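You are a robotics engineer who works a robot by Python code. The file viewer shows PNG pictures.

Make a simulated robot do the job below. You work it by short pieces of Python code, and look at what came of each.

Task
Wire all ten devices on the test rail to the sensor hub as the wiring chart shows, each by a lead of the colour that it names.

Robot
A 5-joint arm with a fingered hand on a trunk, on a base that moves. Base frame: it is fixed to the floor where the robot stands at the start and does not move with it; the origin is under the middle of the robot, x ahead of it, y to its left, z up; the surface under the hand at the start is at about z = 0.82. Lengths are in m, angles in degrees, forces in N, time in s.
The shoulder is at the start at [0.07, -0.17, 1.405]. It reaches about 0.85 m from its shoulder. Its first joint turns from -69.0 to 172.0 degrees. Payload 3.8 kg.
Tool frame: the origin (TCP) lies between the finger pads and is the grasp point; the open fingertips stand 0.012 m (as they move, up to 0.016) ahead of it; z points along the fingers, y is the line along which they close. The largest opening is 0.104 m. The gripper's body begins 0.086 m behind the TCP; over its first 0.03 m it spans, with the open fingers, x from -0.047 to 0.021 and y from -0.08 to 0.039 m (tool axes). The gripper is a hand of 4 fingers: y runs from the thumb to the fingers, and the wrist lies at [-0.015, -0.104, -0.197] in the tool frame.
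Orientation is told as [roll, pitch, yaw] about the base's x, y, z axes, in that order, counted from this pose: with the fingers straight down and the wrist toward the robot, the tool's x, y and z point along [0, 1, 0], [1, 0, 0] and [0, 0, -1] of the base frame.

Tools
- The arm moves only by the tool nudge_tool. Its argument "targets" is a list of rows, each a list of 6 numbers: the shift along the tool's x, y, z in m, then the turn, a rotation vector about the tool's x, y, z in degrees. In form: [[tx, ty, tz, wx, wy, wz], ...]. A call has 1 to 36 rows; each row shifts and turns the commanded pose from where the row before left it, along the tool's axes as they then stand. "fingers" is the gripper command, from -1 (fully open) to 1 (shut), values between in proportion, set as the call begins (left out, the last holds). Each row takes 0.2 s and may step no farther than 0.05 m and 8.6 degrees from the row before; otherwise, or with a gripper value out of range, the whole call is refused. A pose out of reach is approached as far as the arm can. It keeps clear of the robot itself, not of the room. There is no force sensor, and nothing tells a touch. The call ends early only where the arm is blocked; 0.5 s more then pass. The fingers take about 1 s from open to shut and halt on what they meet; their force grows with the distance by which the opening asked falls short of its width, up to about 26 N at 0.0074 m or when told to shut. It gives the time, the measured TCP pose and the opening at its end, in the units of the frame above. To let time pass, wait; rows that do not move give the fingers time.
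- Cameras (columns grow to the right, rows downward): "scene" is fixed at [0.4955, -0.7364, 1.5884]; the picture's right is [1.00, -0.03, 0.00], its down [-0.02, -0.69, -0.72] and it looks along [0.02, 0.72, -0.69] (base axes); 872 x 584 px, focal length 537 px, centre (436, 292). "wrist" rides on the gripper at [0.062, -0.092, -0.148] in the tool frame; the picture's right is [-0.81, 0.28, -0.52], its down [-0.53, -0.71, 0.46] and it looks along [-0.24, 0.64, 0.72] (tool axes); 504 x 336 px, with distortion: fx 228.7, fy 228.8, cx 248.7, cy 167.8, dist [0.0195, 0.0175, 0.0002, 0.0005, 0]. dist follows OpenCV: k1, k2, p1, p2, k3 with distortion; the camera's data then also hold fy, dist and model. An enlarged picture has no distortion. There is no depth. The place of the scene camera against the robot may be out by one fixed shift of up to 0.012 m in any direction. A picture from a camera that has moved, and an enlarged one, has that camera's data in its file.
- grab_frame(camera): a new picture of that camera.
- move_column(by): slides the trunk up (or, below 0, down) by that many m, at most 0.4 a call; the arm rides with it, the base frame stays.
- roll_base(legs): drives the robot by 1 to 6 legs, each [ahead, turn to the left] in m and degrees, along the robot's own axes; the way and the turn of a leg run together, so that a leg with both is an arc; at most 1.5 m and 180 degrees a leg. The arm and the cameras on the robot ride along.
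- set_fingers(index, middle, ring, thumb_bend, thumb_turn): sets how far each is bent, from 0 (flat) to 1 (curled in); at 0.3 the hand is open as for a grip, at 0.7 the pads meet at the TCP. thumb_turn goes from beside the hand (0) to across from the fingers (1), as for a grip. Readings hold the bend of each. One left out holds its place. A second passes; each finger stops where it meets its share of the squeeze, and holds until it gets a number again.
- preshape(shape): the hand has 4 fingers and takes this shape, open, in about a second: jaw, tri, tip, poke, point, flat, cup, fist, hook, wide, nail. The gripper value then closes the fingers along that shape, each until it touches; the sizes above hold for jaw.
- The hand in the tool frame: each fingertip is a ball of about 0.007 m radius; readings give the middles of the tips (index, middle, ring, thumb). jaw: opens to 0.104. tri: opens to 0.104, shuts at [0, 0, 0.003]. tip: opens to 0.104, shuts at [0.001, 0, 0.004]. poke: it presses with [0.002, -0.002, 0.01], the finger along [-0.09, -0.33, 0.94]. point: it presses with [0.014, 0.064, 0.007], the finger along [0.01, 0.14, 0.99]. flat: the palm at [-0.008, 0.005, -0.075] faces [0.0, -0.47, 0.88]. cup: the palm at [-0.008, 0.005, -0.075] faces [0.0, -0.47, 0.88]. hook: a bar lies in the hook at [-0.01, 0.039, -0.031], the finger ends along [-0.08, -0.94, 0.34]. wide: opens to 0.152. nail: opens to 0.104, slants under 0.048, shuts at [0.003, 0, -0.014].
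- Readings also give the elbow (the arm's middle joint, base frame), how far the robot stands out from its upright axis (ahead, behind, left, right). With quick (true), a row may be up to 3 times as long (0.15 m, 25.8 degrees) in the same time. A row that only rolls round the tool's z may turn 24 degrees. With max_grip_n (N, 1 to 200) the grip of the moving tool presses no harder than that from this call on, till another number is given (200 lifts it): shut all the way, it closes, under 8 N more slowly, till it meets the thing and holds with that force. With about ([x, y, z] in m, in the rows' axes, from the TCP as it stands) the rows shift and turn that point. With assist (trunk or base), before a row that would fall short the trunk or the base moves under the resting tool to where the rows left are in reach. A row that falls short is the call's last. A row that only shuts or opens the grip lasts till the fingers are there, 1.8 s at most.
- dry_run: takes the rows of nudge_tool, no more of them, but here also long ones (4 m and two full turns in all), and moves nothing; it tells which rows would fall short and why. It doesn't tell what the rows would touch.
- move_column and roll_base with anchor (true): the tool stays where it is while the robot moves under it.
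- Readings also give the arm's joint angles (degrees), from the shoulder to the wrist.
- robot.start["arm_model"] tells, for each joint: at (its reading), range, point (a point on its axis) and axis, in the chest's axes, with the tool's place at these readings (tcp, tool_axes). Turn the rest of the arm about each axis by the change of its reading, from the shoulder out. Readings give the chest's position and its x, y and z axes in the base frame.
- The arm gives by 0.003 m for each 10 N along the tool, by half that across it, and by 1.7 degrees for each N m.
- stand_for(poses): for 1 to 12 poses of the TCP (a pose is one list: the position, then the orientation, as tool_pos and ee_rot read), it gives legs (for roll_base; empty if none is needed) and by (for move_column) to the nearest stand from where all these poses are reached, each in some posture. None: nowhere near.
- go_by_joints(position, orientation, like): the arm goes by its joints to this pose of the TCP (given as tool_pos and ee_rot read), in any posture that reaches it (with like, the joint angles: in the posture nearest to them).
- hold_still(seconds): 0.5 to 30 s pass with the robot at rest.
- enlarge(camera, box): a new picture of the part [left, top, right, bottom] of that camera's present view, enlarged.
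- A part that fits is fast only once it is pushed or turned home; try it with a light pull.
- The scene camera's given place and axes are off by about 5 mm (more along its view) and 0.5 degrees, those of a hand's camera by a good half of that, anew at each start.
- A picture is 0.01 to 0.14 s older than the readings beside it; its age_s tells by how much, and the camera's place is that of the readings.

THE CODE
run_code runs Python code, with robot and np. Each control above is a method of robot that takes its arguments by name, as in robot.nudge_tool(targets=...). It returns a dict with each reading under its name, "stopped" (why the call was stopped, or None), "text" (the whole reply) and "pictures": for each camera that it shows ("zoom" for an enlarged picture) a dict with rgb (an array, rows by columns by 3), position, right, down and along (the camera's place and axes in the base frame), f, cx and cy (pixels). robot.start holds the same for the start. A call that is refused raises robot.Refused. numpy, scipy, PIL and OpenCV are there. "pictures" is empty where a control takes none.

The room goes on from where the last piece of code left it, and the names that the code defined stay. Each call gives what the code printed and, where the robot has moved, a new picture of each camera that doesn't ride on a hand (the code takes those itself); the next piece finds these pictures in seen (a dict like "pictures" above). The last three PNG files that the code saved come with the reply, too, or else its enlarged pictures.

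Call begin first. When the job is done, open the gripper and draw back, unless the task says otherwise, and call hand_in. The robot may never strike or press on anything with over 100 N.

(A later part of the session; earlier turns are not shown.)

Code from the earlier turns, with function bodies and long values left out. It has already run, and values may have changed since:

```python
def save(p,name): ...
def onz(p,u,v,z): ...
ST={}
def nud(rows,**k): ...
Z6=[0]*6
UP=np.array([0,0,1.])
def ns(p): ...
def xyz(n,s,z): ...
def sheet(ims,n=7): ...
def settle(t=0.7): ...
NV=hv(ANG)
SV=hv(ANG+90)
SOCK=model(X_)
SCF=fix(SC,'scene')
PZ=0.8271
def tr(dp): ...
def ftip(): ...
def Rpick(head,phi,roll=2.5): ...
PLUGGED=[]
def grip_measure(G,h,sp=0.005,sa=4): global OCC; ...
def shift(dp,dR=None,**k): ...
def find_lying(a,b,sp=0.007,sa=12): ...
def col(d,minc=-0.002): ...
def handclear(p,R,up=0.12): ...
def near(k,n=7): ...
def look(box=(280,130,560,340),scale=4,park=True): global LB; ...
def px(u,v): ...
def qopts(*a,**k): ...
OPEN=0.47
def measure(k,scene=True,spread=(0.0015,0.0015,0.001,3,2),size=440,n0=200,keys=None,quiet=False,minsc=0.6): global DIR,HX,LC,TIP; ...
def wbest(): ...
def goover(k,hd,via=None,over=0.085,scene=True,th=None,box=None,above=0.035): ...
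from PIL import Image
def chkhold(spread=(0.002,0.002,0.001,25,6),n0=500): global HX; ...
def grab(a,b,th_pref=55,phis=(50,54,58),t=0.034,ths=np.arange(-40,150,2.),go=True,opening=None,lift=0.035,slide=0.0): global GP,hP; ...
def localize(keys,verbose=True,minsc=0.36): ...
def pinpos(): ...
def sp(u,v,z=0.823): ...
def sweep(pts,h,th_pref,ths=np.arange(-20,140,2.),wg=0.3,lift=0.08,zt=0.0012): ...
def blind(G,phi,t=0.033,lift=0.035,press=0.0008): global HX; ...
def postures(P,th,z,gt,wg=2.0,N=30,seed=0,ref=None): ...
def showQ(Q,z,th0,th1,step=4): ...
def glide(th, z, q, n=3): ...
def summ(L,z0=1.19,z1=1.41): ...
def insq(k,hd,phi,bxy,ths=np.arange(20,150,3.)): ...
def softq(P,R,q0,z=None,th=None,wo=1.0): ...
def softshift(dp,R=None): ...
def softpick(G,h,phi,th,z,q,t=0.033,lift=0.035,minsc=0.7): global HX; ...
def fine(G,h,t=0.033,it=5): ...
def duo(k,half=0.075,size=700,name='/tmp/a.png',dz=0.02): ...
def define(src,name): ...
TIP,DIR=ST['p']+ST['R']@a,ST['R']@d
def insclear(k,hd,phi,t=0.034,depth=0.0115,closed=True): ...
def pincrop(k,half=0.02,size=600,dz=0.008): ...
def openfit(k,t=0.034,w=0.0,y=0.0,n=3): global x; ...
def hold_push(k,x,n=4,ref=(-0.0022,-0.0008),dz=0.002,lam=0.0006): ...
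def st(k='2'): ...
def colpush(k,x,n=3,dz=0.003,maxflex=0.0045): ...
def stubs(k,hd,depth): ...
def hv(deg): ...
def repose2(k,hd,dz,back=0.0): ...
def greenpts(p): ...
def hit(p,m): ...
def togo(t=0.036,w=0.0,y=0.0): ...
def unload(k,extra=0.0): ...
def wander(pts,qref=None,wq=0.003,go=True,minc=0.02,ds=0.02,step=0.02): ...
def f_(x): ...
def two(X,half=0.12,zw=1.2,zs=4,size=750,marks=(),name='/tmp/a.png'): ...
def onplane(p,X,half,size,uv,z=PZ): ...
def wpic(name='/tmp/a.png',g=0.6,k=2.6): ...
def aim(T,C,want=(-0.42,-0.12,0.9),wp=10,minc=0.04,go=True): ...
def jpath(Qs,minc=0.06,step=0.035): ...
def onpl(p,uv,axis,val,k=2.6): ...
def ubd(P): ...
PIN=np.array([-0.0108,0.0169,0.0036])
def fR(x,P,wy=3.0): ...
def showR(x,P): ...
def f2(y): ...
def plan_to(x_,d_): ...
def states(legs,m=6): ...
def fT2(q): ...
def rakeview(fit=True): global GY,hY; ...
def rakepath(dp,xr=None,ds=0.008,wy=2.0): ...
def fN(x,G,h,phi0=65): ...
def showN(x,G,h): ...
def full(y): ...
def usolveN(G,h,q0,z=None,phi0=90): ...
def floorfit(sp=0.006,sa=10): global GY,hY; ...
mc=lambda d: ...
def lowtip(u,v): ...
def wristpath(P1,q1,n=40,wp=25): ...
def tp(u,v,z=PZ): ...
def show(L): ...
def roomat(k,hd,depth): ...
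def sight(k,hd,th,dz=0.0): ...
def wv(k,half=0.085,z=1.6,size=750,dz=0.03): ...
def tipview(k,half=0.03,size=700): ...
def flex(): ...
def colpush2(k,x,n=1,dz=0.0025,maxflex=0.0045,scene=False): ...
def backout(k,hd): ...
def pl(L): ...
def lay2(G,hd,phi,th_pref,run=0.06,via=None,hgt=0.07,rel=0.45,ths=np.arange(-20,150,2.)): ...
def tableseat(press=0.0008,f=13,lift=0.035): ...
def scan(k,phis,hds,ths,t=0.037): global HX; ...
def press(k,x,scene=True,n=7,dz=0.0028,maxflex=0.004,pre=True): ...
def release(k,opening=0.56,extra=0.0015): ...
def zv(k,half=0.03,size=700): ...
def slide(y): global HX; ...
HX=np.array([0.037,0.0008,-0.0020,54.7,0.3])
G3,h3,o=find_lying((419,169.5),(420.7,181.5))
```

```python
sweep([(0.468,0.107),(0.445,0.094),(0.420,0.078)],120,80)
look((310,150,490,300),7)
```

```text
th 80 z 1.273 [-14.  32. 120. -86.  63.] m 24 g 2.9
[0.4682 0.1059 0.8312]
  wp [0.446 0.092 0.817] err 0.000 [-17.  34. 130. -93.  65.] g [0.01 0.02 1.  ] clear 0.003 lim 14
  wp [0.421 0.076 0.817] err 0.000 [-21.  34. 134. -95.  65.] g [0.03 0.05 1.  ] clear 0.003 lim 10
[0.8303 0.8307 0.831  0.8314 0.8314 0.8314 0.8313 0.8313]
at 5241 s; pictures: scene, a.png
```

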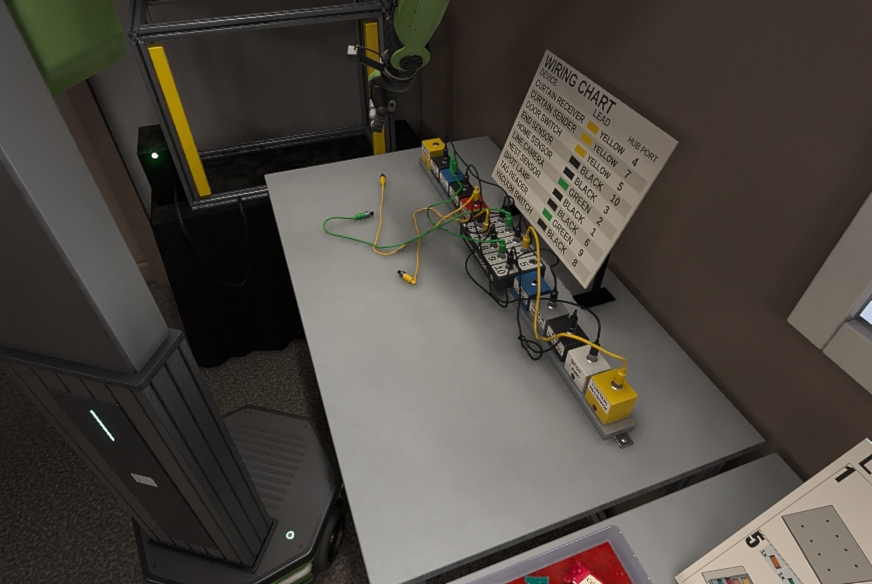

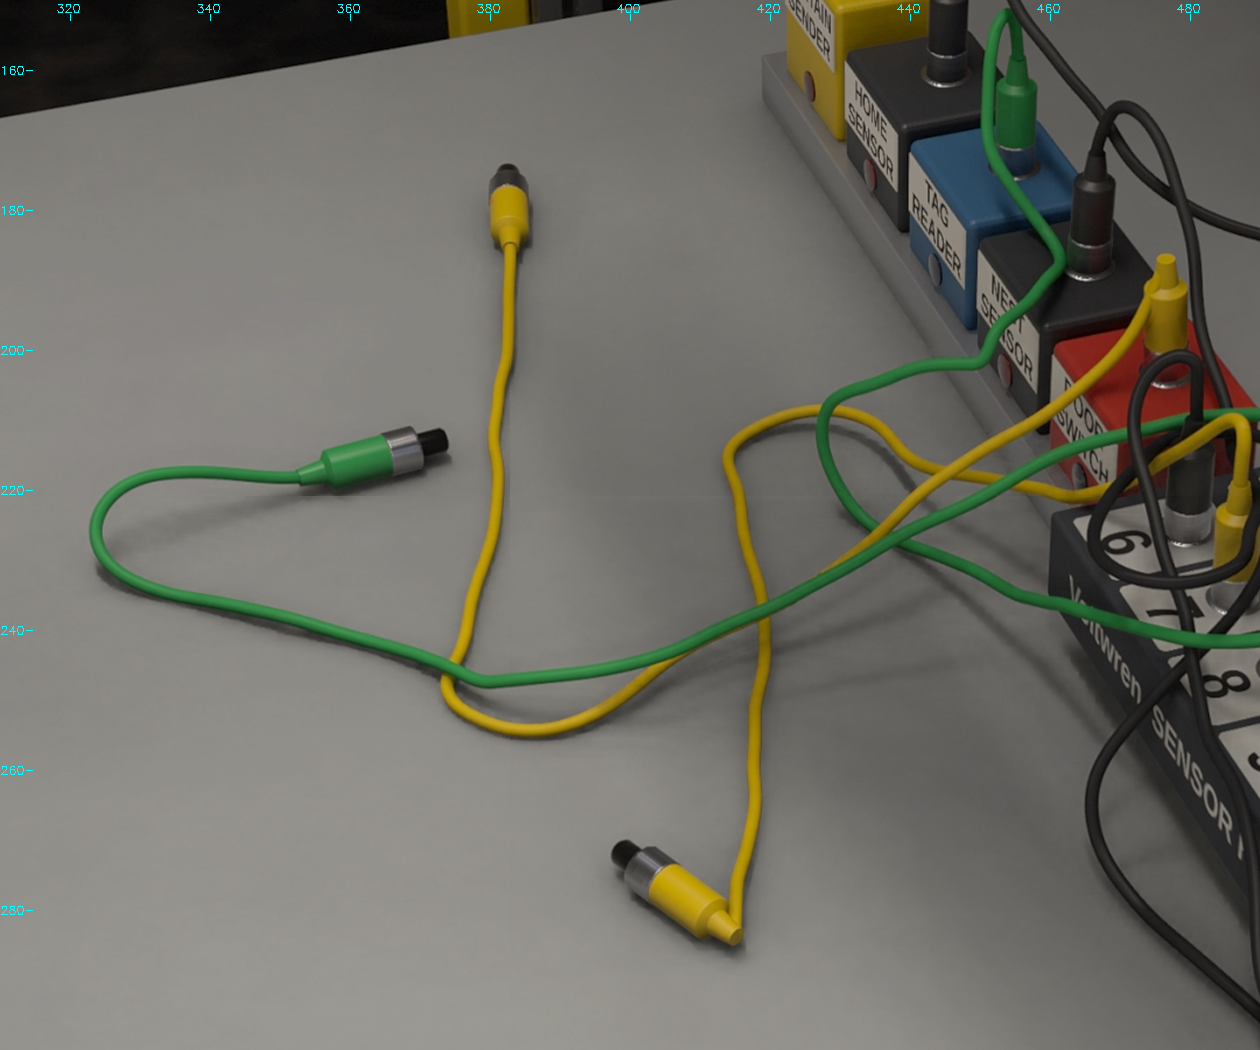

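```python
o=grab(px(507,164),px(511,247),100,phis=(54,55,57),t=0.0375,ths=np.arange(70,130,1.))
for hd_ in (-4,2,8,14,20,26): print(hd_,roomat('5',hd_,0.005),roomat('5',hd_,0.0105),stubs('5',hd_,0.0105))
```

```text
plug [0.527  0.3437 0.8271] head 93.3 [1.78]
phi 54
  th 102 z 1.210 [ -6.  45. 105. -78. 125.] m 37 g 3.0
 pick offset [ -4.6  -3.2 -18.7] head 92.4 [1.16]
 pick offset [ 0.5  0.5 -6.6] head 92.3 [1.66]
HX [39.3  4.3 -0.3 57.6  0.1] [1.78] open 0.0087 [  2.4  11.  -13.3   3.4 -14.2 -14.9]
w 2.5 gap 25.2
  hold [39.3  6.3  0.9 58.  -2. ] [1.74] w 3.3 gap 24.7 [  2.4  11.  -13.3   1.7 -13.7 -15.5]
-4 (np.float64(1.4), 2) (np.float64(1.0), 4) [102.  65.  28.  -5.   3.]
2 (np.float64(4.2), 3) (np.float64(1.2), 4) [105.  68.  32.  -3.  -2.]
8 (np.float64(3.2), 3) (np.float64(0.4), 3) [109.  71.  34.   2.  -6.]
14 (np.float64(3.7), 3) (np.float64(0.9), 3) [113.  75.  37.   3.  -8.]
20 (np.float64(5.5), 3) (np.float64(1.7), 4) [117.  79.  41.   5.  -8.]
26 (np.float64(2.6), 3) (np.float64(-0.4), 3) [121.  84.  46.   9.  -8.]
at 5261 s; pictures: scene, a.png
```

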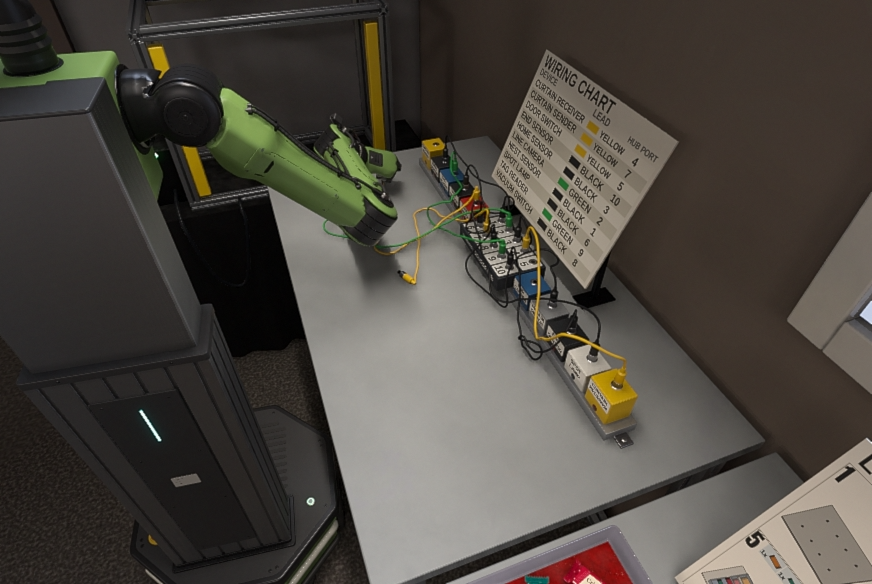

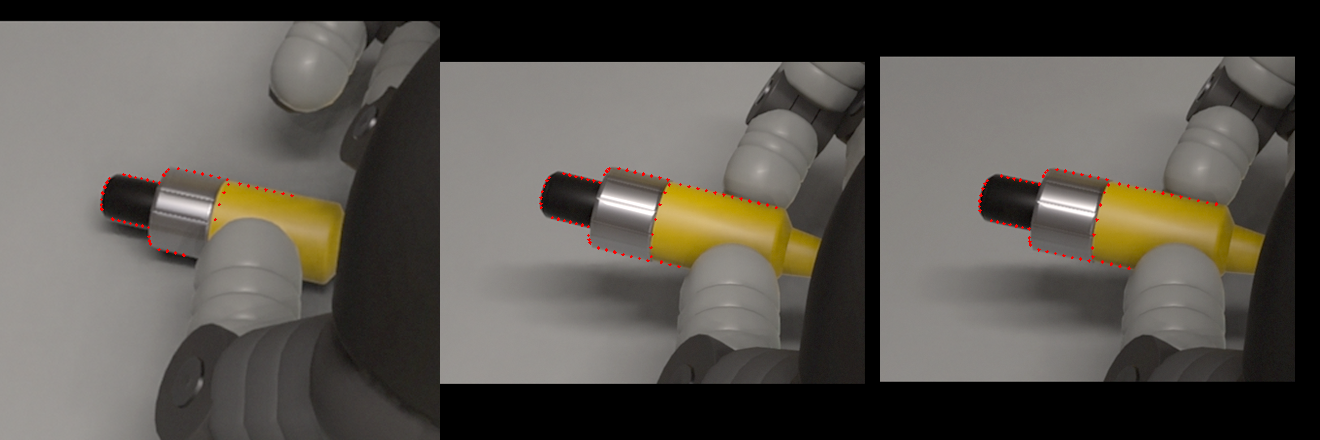

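```python
def repick(h,phi,t=0.0365,deep=0.0015):
    global HX
    nud([Z6],fingers=1,max_grip_n=6); col(PZ+0.010-pinpos()[2]); settle(0.5); col(PZ+0.003-pinpos()[2]); settle(0.5)
    nud([Z6]*3,fingers=OPEN); settle(0.5); col(0.003); settle(0.5)
    G,h,s,o,pt,Rt=grip_measure(pinpos()*[1,1,0]+UP*PZ+0.004*hv(h),h,sp=0.005,sa=8); dp=G+(0.033-t)*hv(h)-(pt+Rt@PIN); print(np.round(ns(dp)*1000,1),h,s,np.round(ns(pinpos()),4)); assert s[0]>0.7
    if np.linalg.norm(dp[:2])>0.0008: shift(dp*[1,1,0]); settle(0.5)
    col(PZ-deep-pinpos()[2]); settle(0.5); print(np.round(ns(pinpos()),4),flex())
    if flex()<0.0005: col(-0.0015); settle(0.5); print(np.round(ns(pinpos()),4),flex())
    nud([Z6],fingers=1,max_grip_n=5); col(0.006); nud([Z6],fingers=1,max_grip_n=12); settle(0.5); col(0.03); HX=np.array([t,0.001,0,phi,0.]); o=o+chkhold(spread=(0.002,0.003,0.001,10,5)); save(sheet(o,len(o)),'/tmp/a.png')
repick(92.5,56,t=0.036)
```

```text
[ 2.1  2.3 -4.4] 98.98058367532722 [1.8] [0.5239 0.3391 0.8316]
[0.5248 0.3423 0.8297] 0.0013867774571378398
  hold [36.1  3.2 -0.2 62.7 -4.8] [1.72] w 1.9 gap 25.8 [  4.2  11.7 -13.4   3.3 -14.1 -15.2]
at 5275 s; pictures: scene, a.png
```

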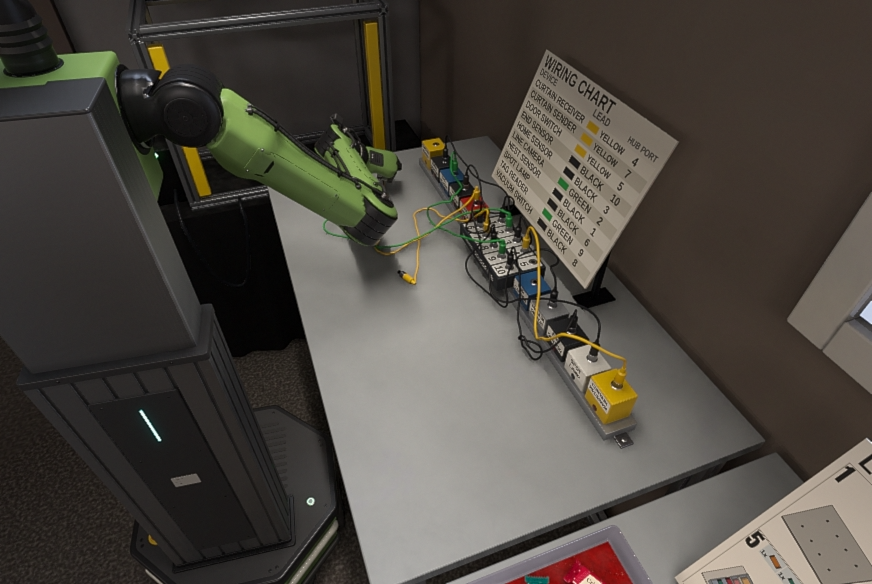

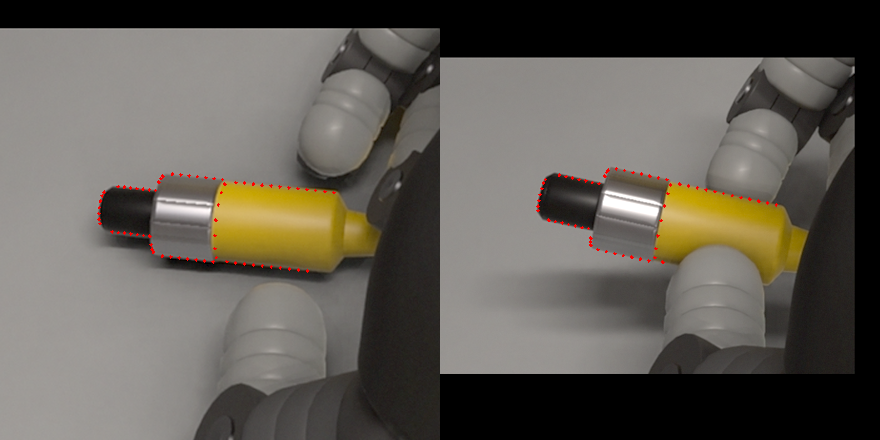

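```python
nud([Z6],fingers=1,max_grip_n=13); scan('5',(56,63,69),(-4,2,8,14),np.arange(54,84,4.))
for hd_ in (-4,2,8,14,20): print(hd_,roomat('5',hd_,0.005),roomat('5',hd_,0.0105),stubs('5',hd_,0.0105),[sight('5',hd_,t_) for t_ in (60.,64.,68.)])
```

```text
-4 56 62:z1.25,g1.2,c-6,m40,r9 66:z1.32,g1.2,c-6,m43,r-1 70:z1.39,g1.4,c-6,m47,r-9
-4 63 58:z1.19,g1.0,c-10,m45,r5 66:z1.39,g1.1,c-10,m53,r-21
-4 69 62:z1.37,g0.9,c-12,m57,r-30
2 56 62:z1.24,g1.4,c-4,m39,r8 66:z1.31,g1.5,c-4,m40,r0 70:z1.36,g1.6,c-4,m43,r-5 74:z1.41,g2.0,c-4,m46,r-10
2 63 58:z1.19,g1.1,c-10,m44,r4 62:z1.27,g1.2,c-10,m45,r-7 66:z1.35,g1.3,c-10,m47,r-15 70:z1.40,g1.7,c-10,m51,r-20
2 69 58:z1.22,g0.9,c-11,m48,r-10 62:z1.31,g1.1,c-11,m51,r-21 66:z1.38,g1.5,c-11,m55,r-28
8 56 62:z1.24,g1.5,c-3,m38,r8 66:z1.29,g1.7,c-3,m38,r1 70:z1.34,g1.8,c-3,m39,r-3 74:z1.38,g2.1,c-3,m42,r-7
8 63 58:z1.19,g1.2,c-6,m43,r4 62:z1.26,g1.4,c-6,m43,r-4 66:z1.32,g1.6,c-6,m44,r-11 70:z1.37,g1.8,c-6,m46,r-16 74:z1.41,g2.5,c-6,m43,r-19
8 69 58:z1.20,g1.1,c-7,m46,r-7 62:z1.28,g1.3,c-7,m47,r-16 66:z1.34,g1.6,c-7,m49,r-22 70:z1.39,g2.1,c-7,m47,r-26
14 56 62:z1.22,g1.6,c0,m37,r8 66:z1.27,g1.8,c0,m36,r2 70:z1.32,g2.0,c0,m37,r-2 74:z1.36,g2.3,c0,m39,r-6 78:z1.39,g2.8,c0,m41,r-8 82:z1.41,g3.9,c0,m32,r-10
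14 63 62:z1.24,g1.5,c-6,m41,r-3 66:z1.29,g1.7,c-6,m41,r-9 70:z1.34,g2.0,c-6,m43,r-13 74:z1.38,g2.5,c-6,m45,r-16 78:z1.40,g3.5,c-6,m34,r-18
14 69 58:z1.19,g1.2,c-9,m45,r-5 62:z1.26,g1.5,c-9,m45,r-13 66:z1.31,g1.7,c-9,m46,r-18 70:z1.36,g2.1,c-9,m48,r-22 74:z1.39,g2.8,c-9,m39,r-25
-4 (np.float64(-1.2), 2) (np.float64(-4.4), 4) [103.  66.  28.  -7.   1.] [None, 24, None]
2 (np.float64(1.4), 4) (np.float64(-4.0), 4) [105.  68.  32.  -5.  -2.] [7, 7, 7]
8 (np.float64(2.1), 3) (np.float64(-1.3), 4) [108.  71.  34.   0.  -6.] [-10, -10, -10]
14 (np.float64(2.1), 3) (np.float64(-1.3), 15) [112.  74.  37.   4.  -8.] [-24, -24, -24]
20 (np.float64(1.8), 4) (np.float64(-3.2), 4) [116.  78.  41.   5.  -8.] [-32, -32, -32]
at 5276 s; pictures: scene
```

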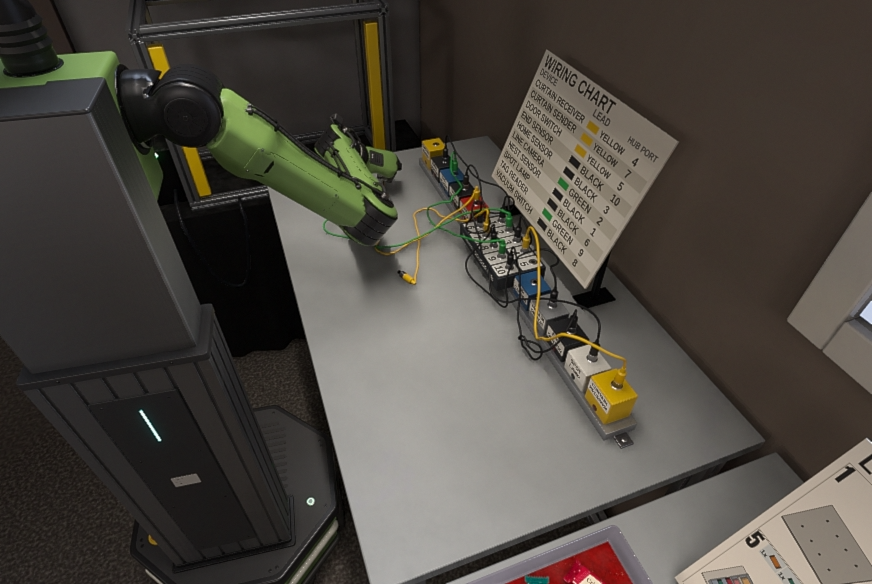

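```python
nud([Z6],fingers=1,max_grip_n=14); k='5'
o=goover('5',10,th=65,over=0.16,above=0.10,via=xyz(0.53,0.05,0),scene=False,box=(380,130,640,360)); wpic('/tmp/c.png')
```

```text
transit: zc 1.461 turns 3 clear 0.072 far 0.00 n 0.48..0.73 s -0.14..0.35 z 1.06..1.07
  loc [ 0.1  0.8 -0.3] [0.1 0.3 0.4] socks ['5'] patches 2/2 rms 1.0 learnt 0
HX [35.5  1.4 -1.2 71.5 -1.4] [1.88] | tip-sock n,s,z [-8.5 -0.7 99.2] tilt [-9.1  2. ] gap 24.4
w 1.0 gap 24.4 [  3.5  10.7 -12.5   3.7 -13.7 -14.4]
at 5299 s; pictures: scene, b.png, a.png, c.png
```

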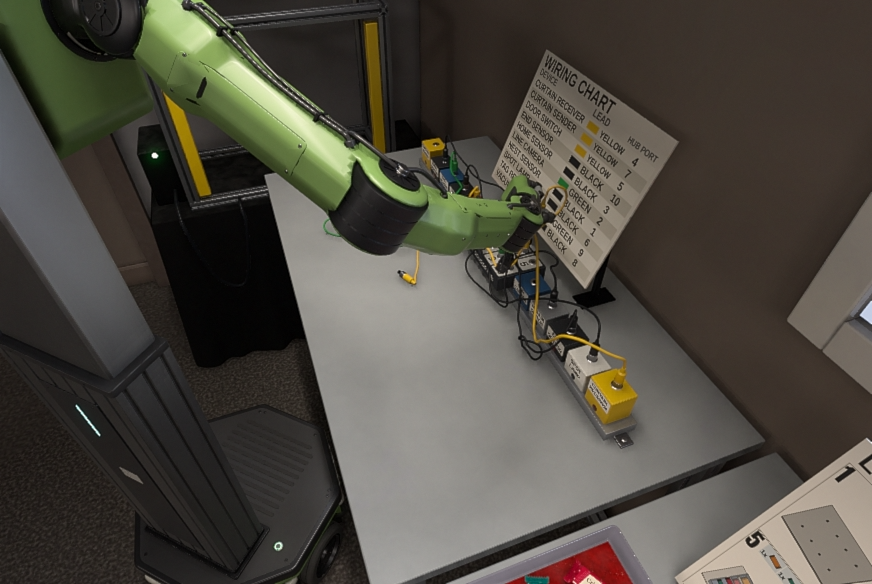

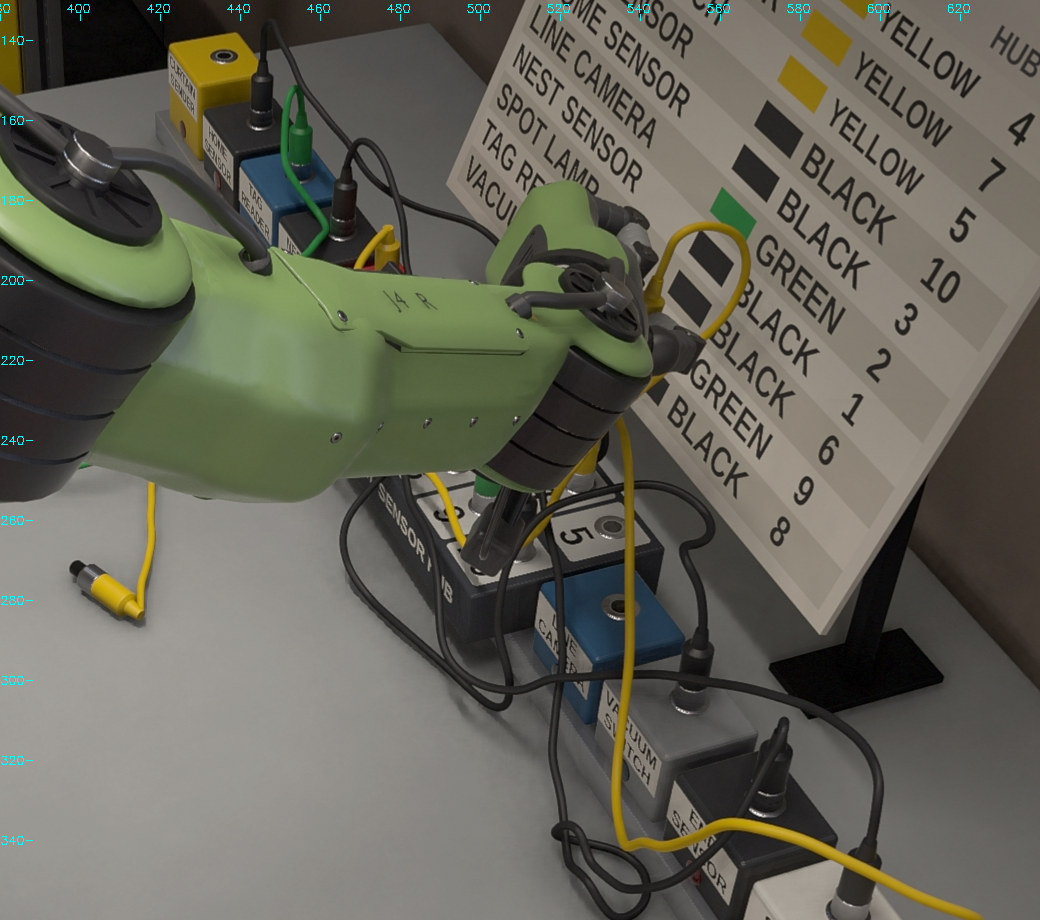

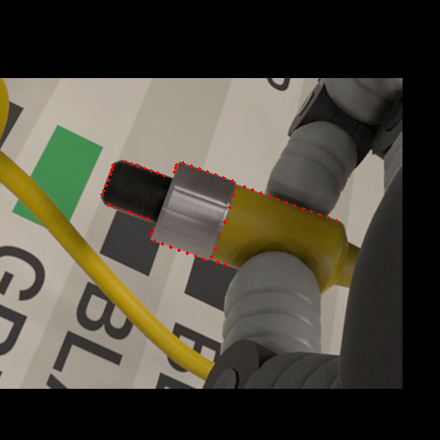

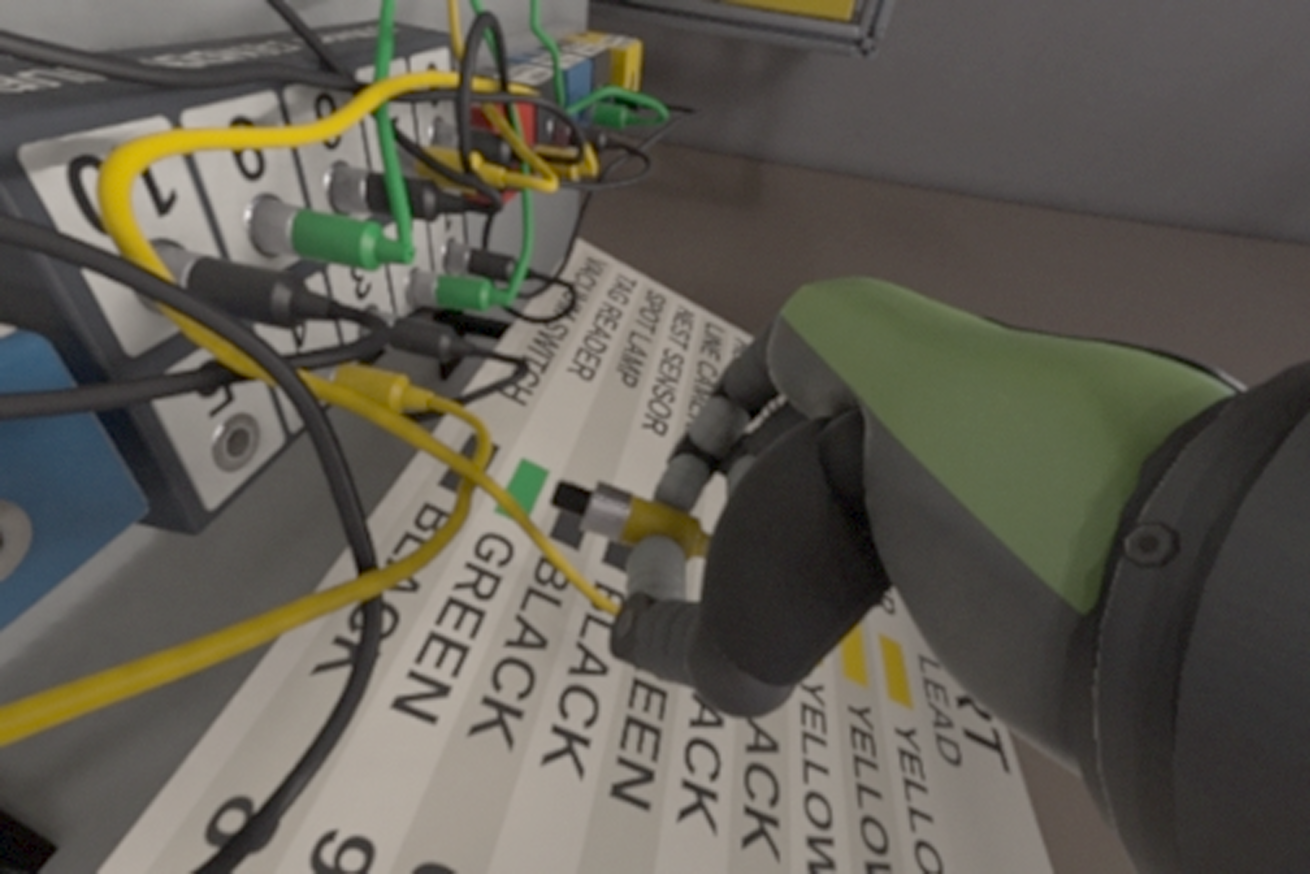

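```python
for hd_ in (4,8,12,16,20): print(hd_,roomat('5',hd_,0.002),roomat('5',hd_,0.005),stubs('5',hd_,0.003))
col(-0.035); settle(0.5); p1=wv('5',half=0.1,z=1.3); col(-0.03); settle(0.5)
o=measure('5',scene=False,spread=(0.001,0.001,0.001,6,3),n0=400,minsc=0.3); print(wbest(),ftip()); p2=wv('5',half=0.1,z=1.3)
look((470,170,610,330),6,park=False); Image.open('/tmp/a.png').save('/tmp/b.png'); save(np.hstack([p1,p2]),'/tmp/a.png')
```

```text
4 (np.float64(-5.5), 4) (np.float64(-8.4), 4) [104.  67.  31.  -6.   0.]
8 (np.float64(-3.8), 4) (np.float64(-5.9), 4) [106.  69.  32.  -2.  -3.]
12 (np.float64(-1.7), 15) (np.float64(-3.9), 15) [109.  71.  34.   2.  -5.]
16 (np.float64(-2.4), 15) (np.float64(-4.7), 15) [111.  73.  36.   2.  -6.]
20 (np.float64(-2.7), 4) (np.float64(-4.8), 15) [114.  76.  39.   3.  -7.]
  loc [-0.5  0.5 -0.1] [-0.   0.2  0.5] socks ['5'] patches 0/0 rms 0.1 learnt 0
HX [35.   2.2 -0.5 68.4 -2.4] [1.19] | tip-sock n,s,z [-6.5 -0.2 34.9] tilt [-6.   1.6] gap 24.3
0.8 [  2.9  10.6 -14.1   3.7 -13.7 -14.4]
at 5303 s; pictures: scene, b.png, a.png
```

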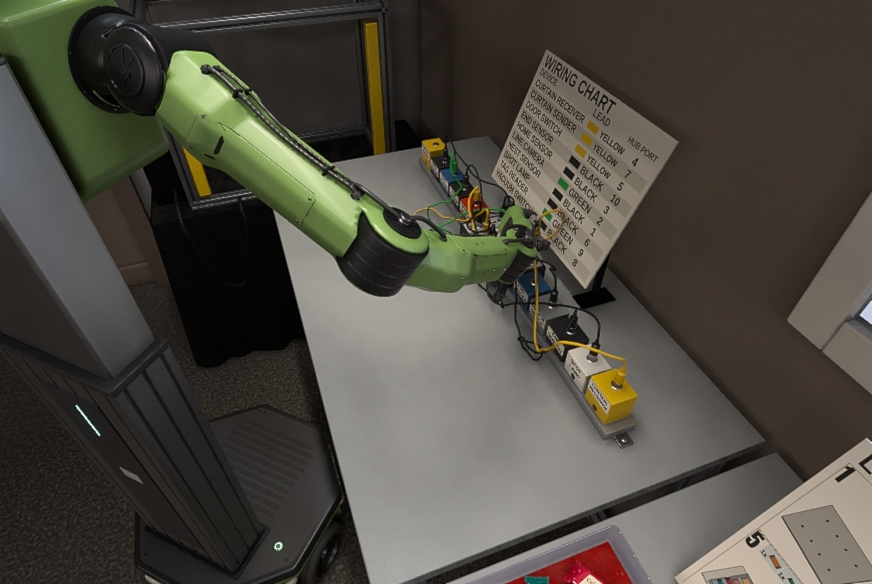

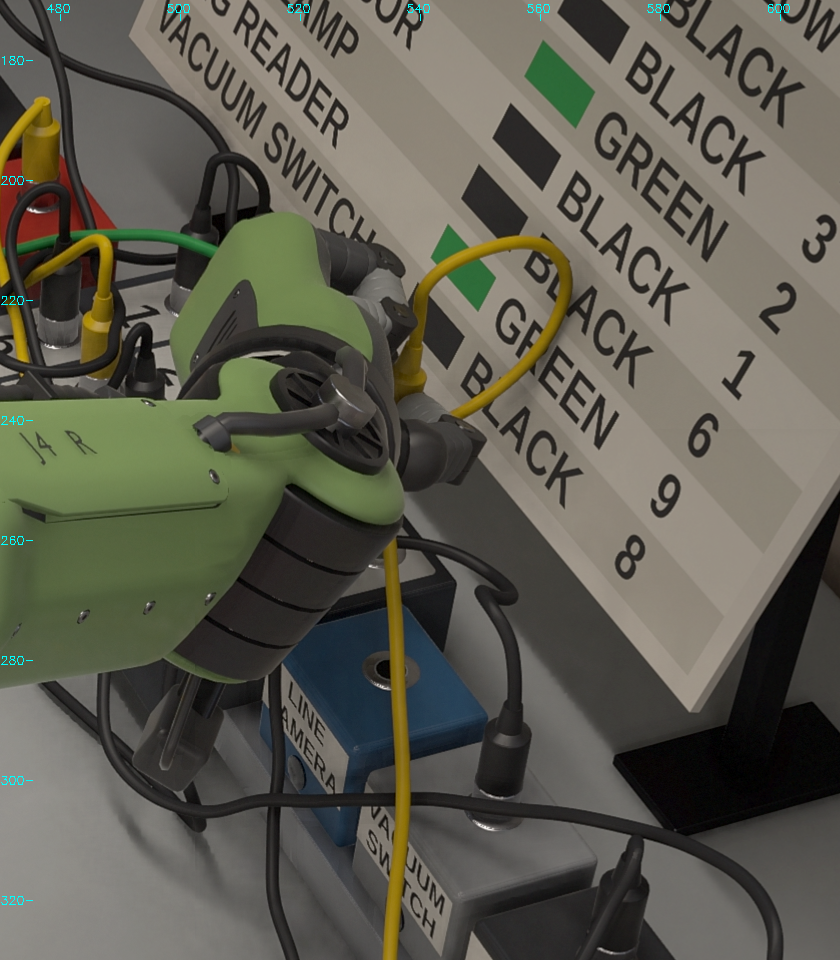

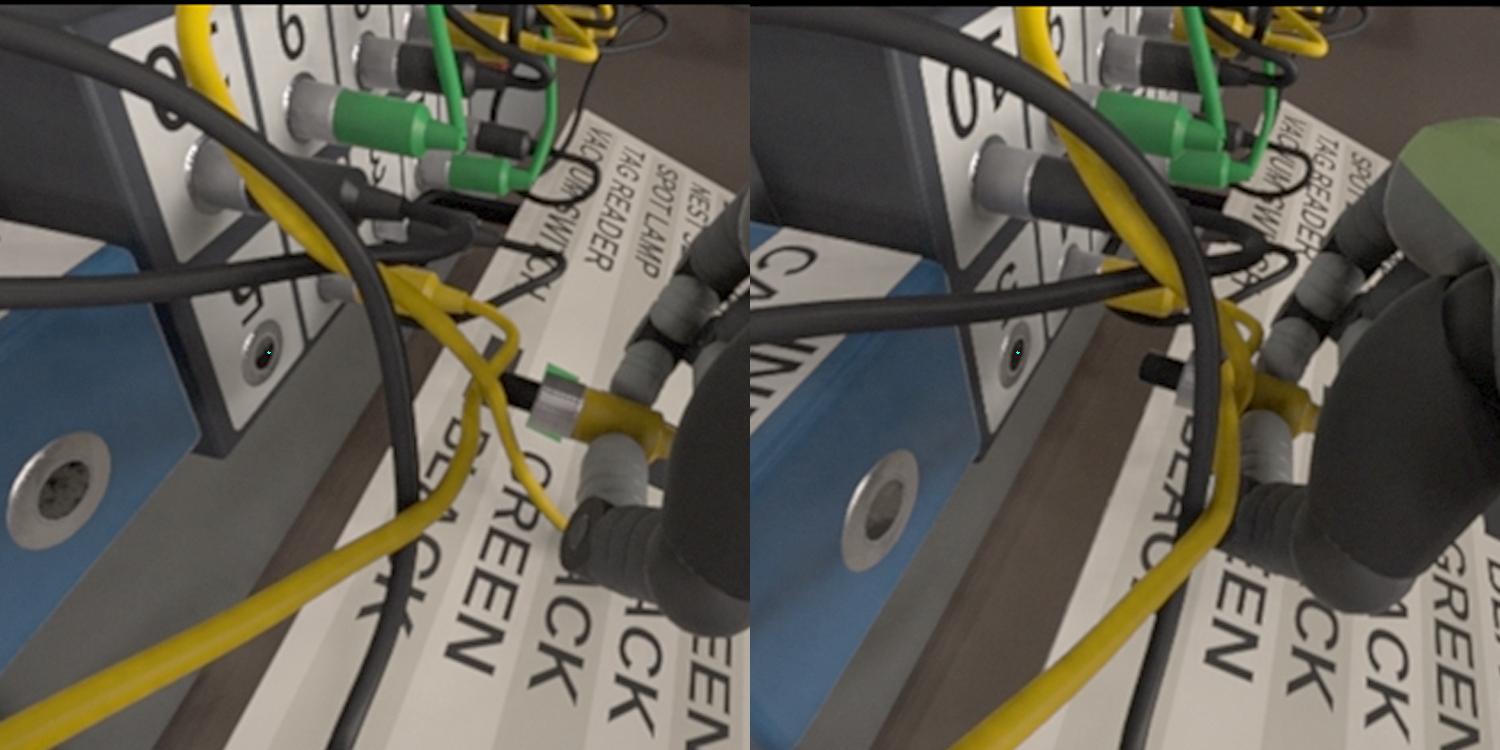

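```python
slide(-0.0011); mfix('5'); d=SOCK['5']+UP*0.012-TIP; shift(d*[1,1,0.3]); shift(d*[0,0,0.7]); settle(0.5)
o=measure('5',scene=False,spread=(0.001,0.001,0.001,4,3),n0=400,minsc=0.3); print(wbest(),ftip(),flex(),headnow2())
save(np.hstack([tipview('5'),wv('5',size=700)]),'/tmp/a.png')
```

```text
slid [35.   1.2 -1.1 68.4 -2.4]
  loc [-0.5  0.5 -0.1] [-0.   0.2  0.5] socks ['5'] patches 0/0 rms 0.1 learnt 0
   tip-sock [-7.4 -1.  35. ] tilt [-6.   1.6]
  loc [-0.4  0.5  0.2] [0.2 0.  0.4] socks ['5'] patches 0/0 rms 0.1 learnt 0
HX [35.3  2.  -1.4 64.1 -1.2] [1.04] | tip-sock n,s,z [ 4.3  0.5 12. ] tilt [-2.1  3.5] gap 23.9
1.5 [  3.4  10.2 -13.2   3.7 -13.7 -14.4] 0.000814889248985392 12.46347050353701
at 5306 s; pictures: scene, a.png
```

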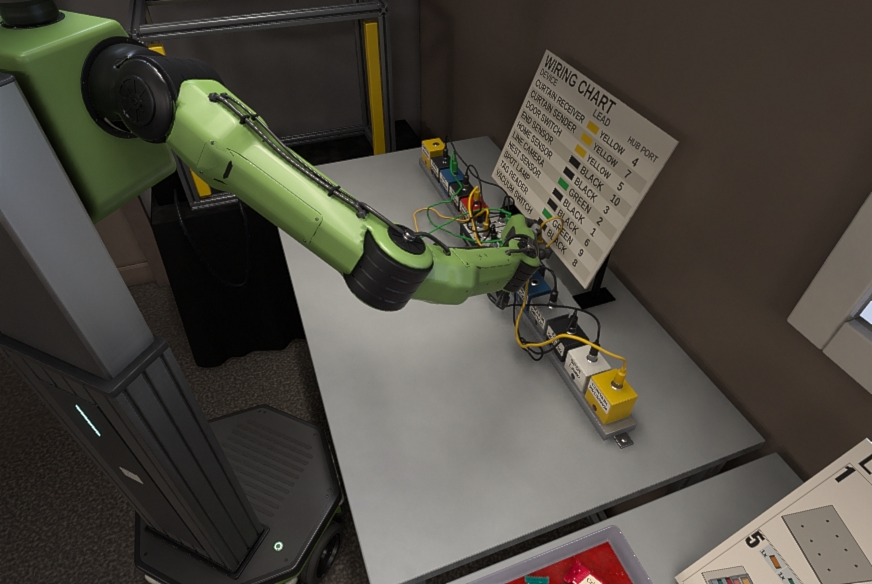

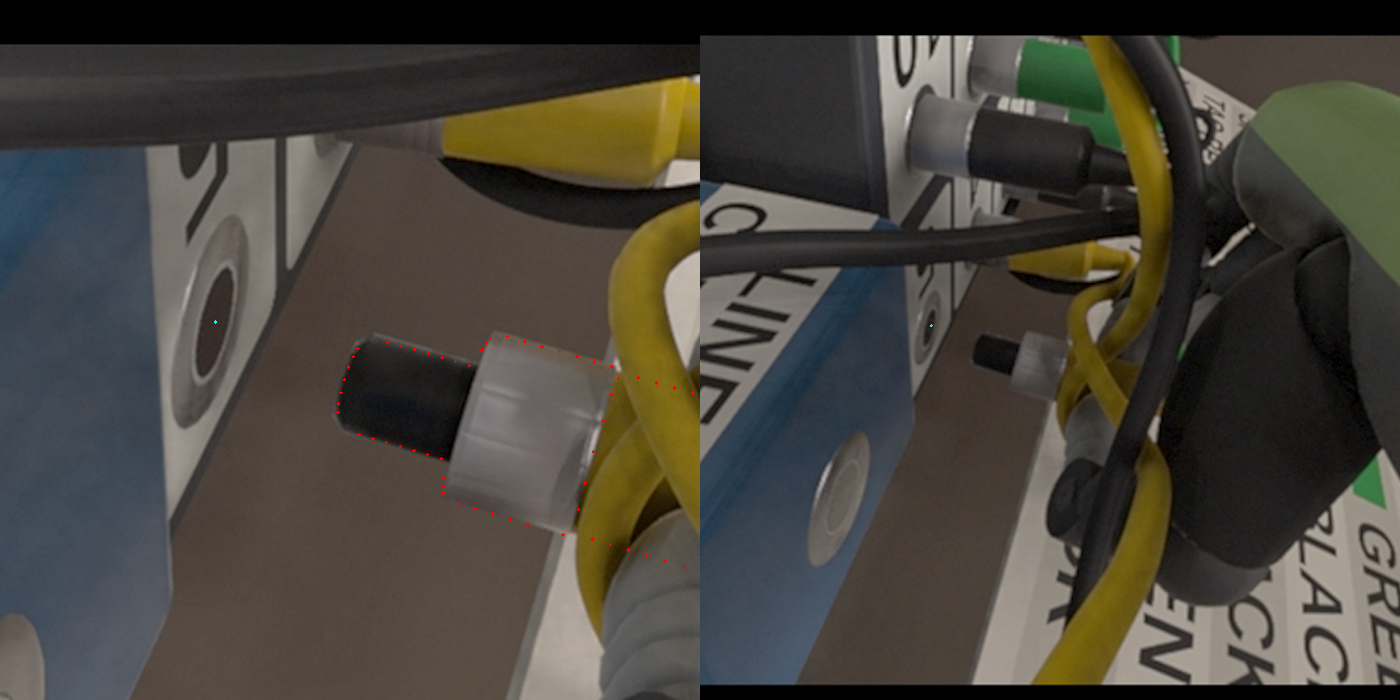

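```python
slide(-0.0013); mfix('5'); d=SOCK['5']+UP*0.006-TIP; shift(d); settle(0.5)
o=measure('5',scene=False,spread=(0.001,0.001,0.001,3,2),n0=400,minsc=0.3); print(wbest(),ftip(),flex(),headnow2())
save(np.hstack([tipview('5'),wv('5',size=700)]),'/tmp/a.png')
```

```text
slid [35.4  2.1 -1.3 64.1 -1.2]
  loc [-0.4  0.5  0.2] [0.2 0.  0.4] socks ['5'] patches 0/0 rms 0.1 learnt 0
   tip-sock [ 4.4  0.6 12. ] tilt [-2.1  3.5]
  loc [-0.1  0.2  0.5] [ 0.3 -0.1  0.2] socks ['5'] patches 0/0 rms 0.1 learnt 0
HX [35.1  1.8 -1.3 65.2 -2. ] [1.12] | tip-sock n,s,z [-1.   0.2  7.2] tilt [-3.1  2.6] gap 23.9
1.2 [  3.4  10.2 -13.2   3.7 -13.7 -14.4] 0.0004735868211499857 12.56612133709353
at 5308 s; pictures: scene, a.png
```

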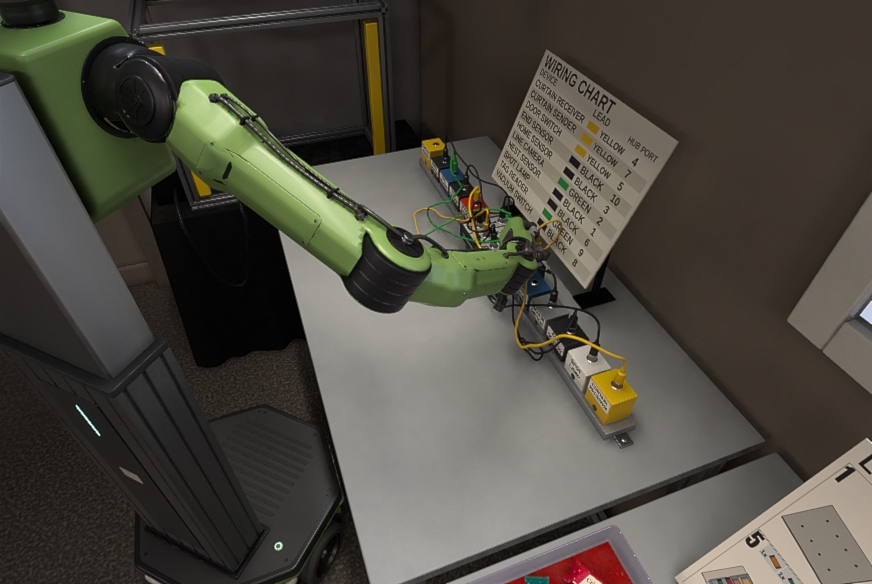

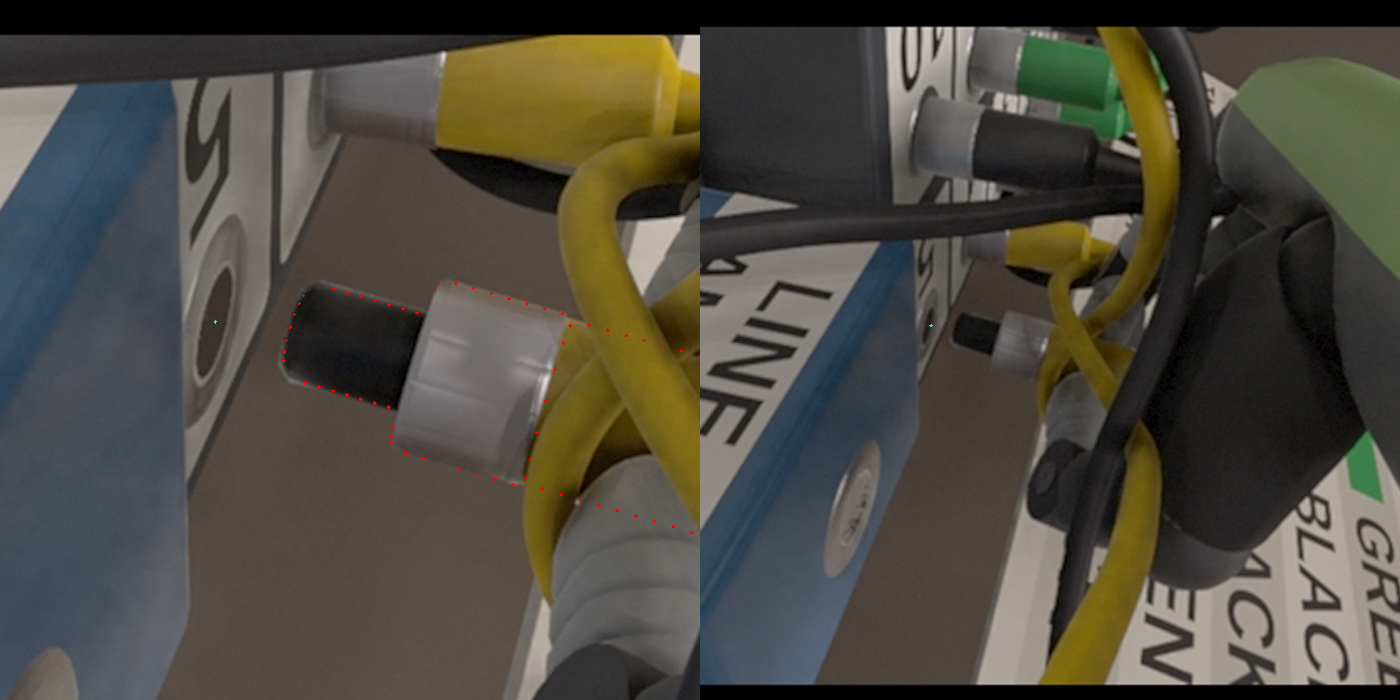

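```python
localize(near('5',5),teach=True); shift(NV*0.0012+SV*0.0003); col(-0.0048); settle(0.5)
o=measure('5',scene=False,spread=(0.001,0.001,0.001,2,2),n0=400,minsc=0.3); print(wbest(),ftip(),flex(),headnow2())
save(np.hstack([tipview('5',half=0.022),wv('5',size=700)]),'/tmp/a.png')
```

```text
loc [-0.1  0.2  0.5] [ 0.3 -0.1  0.2] socks ['5'] patches 0/0 rms 0.1 learnt 4
  loc [-0.5  0.4 -0.7] [-0.1  0.2  0.2] socks [] patches 2/2 rms 0.2 learnt 0
HX [35.2  1.8 -1.3 65.2 -1.8] [1.12] | tip-sock n,s,z [-0.9  1.2  3.3] tilt [-3.   2.9] gap 23.9
1.2 [  3.4  10.2 -13.2   3.7 -13.7 -14.4] 0.0005990326315450504 12.545859688189761
at 5310 s; pictures: scene, a.png
```

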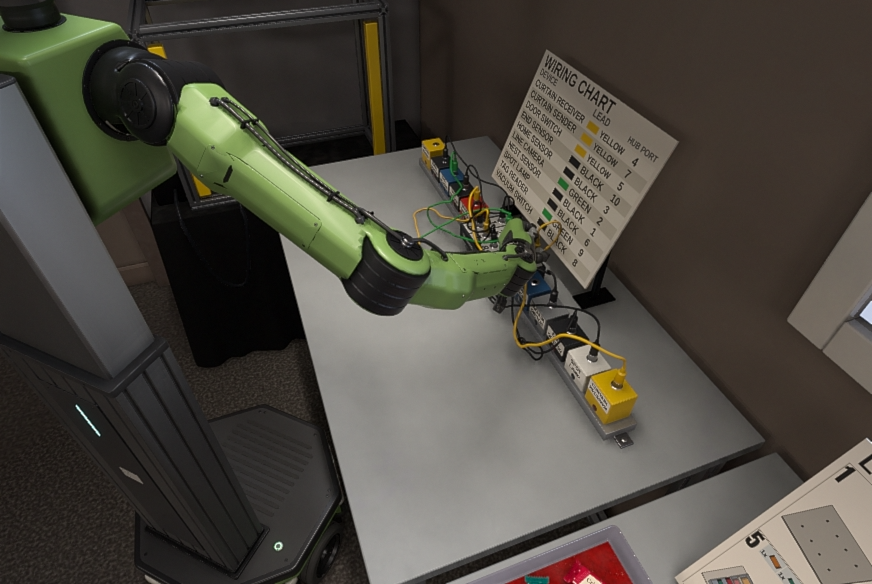

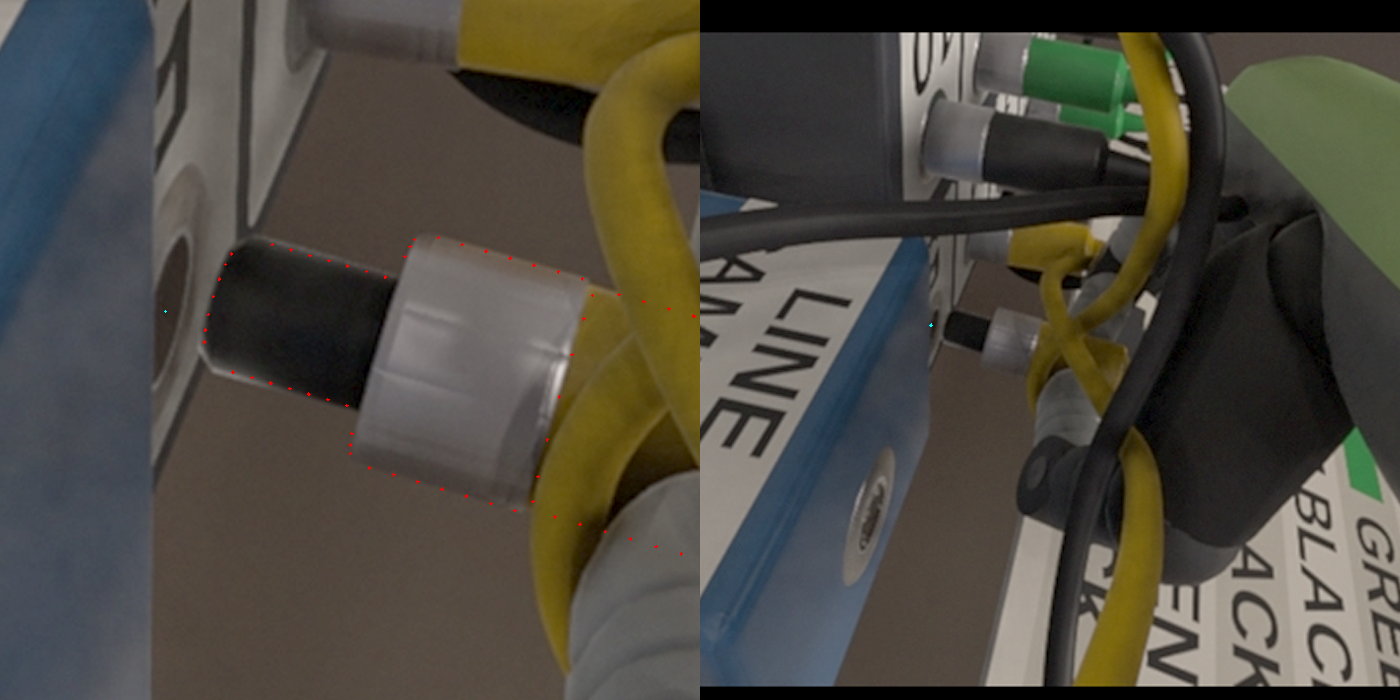

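```python
def creep(k,goal=(0.0004,0.0003),n=4,tol=0.0005):
    for i in range(n):
        e=SOCK[k]+goal[0]*NV+goal[1]*SV-TIP; e[2]=0
        if np.linalg.norm(e)<tol: break
        tr(e*0.9); settle(0.5); mfix(k,verbose=False)
creep('5'); i0=tipview('5',half=0.022); e=ns(TIP-SOCK['5'])
col(-e[2]-0.003); settle(0.5); mfix('5'); print(flex(),ftip()); save(np.hstack([i0,tipview('5',half=0.022)]),'/tmp/a.png')
```

```text
tip-sock [0.4 0.1 2.9] tilt [-3.1  2.9]
  loc [-0.  -0.6 -0.9] [-0.3  0.1 -0.2] socks [] patches 2/2 rms 0.1 learnt 0
   tip-sock [ 0.6  0.9 -2.1] tilt [-3.  3.]
0.0009433563660544955 [  3.4  10.2 -13.2   3.7 -13.7 -14.4]
at 5313 s; pictures: scene, a.png
```

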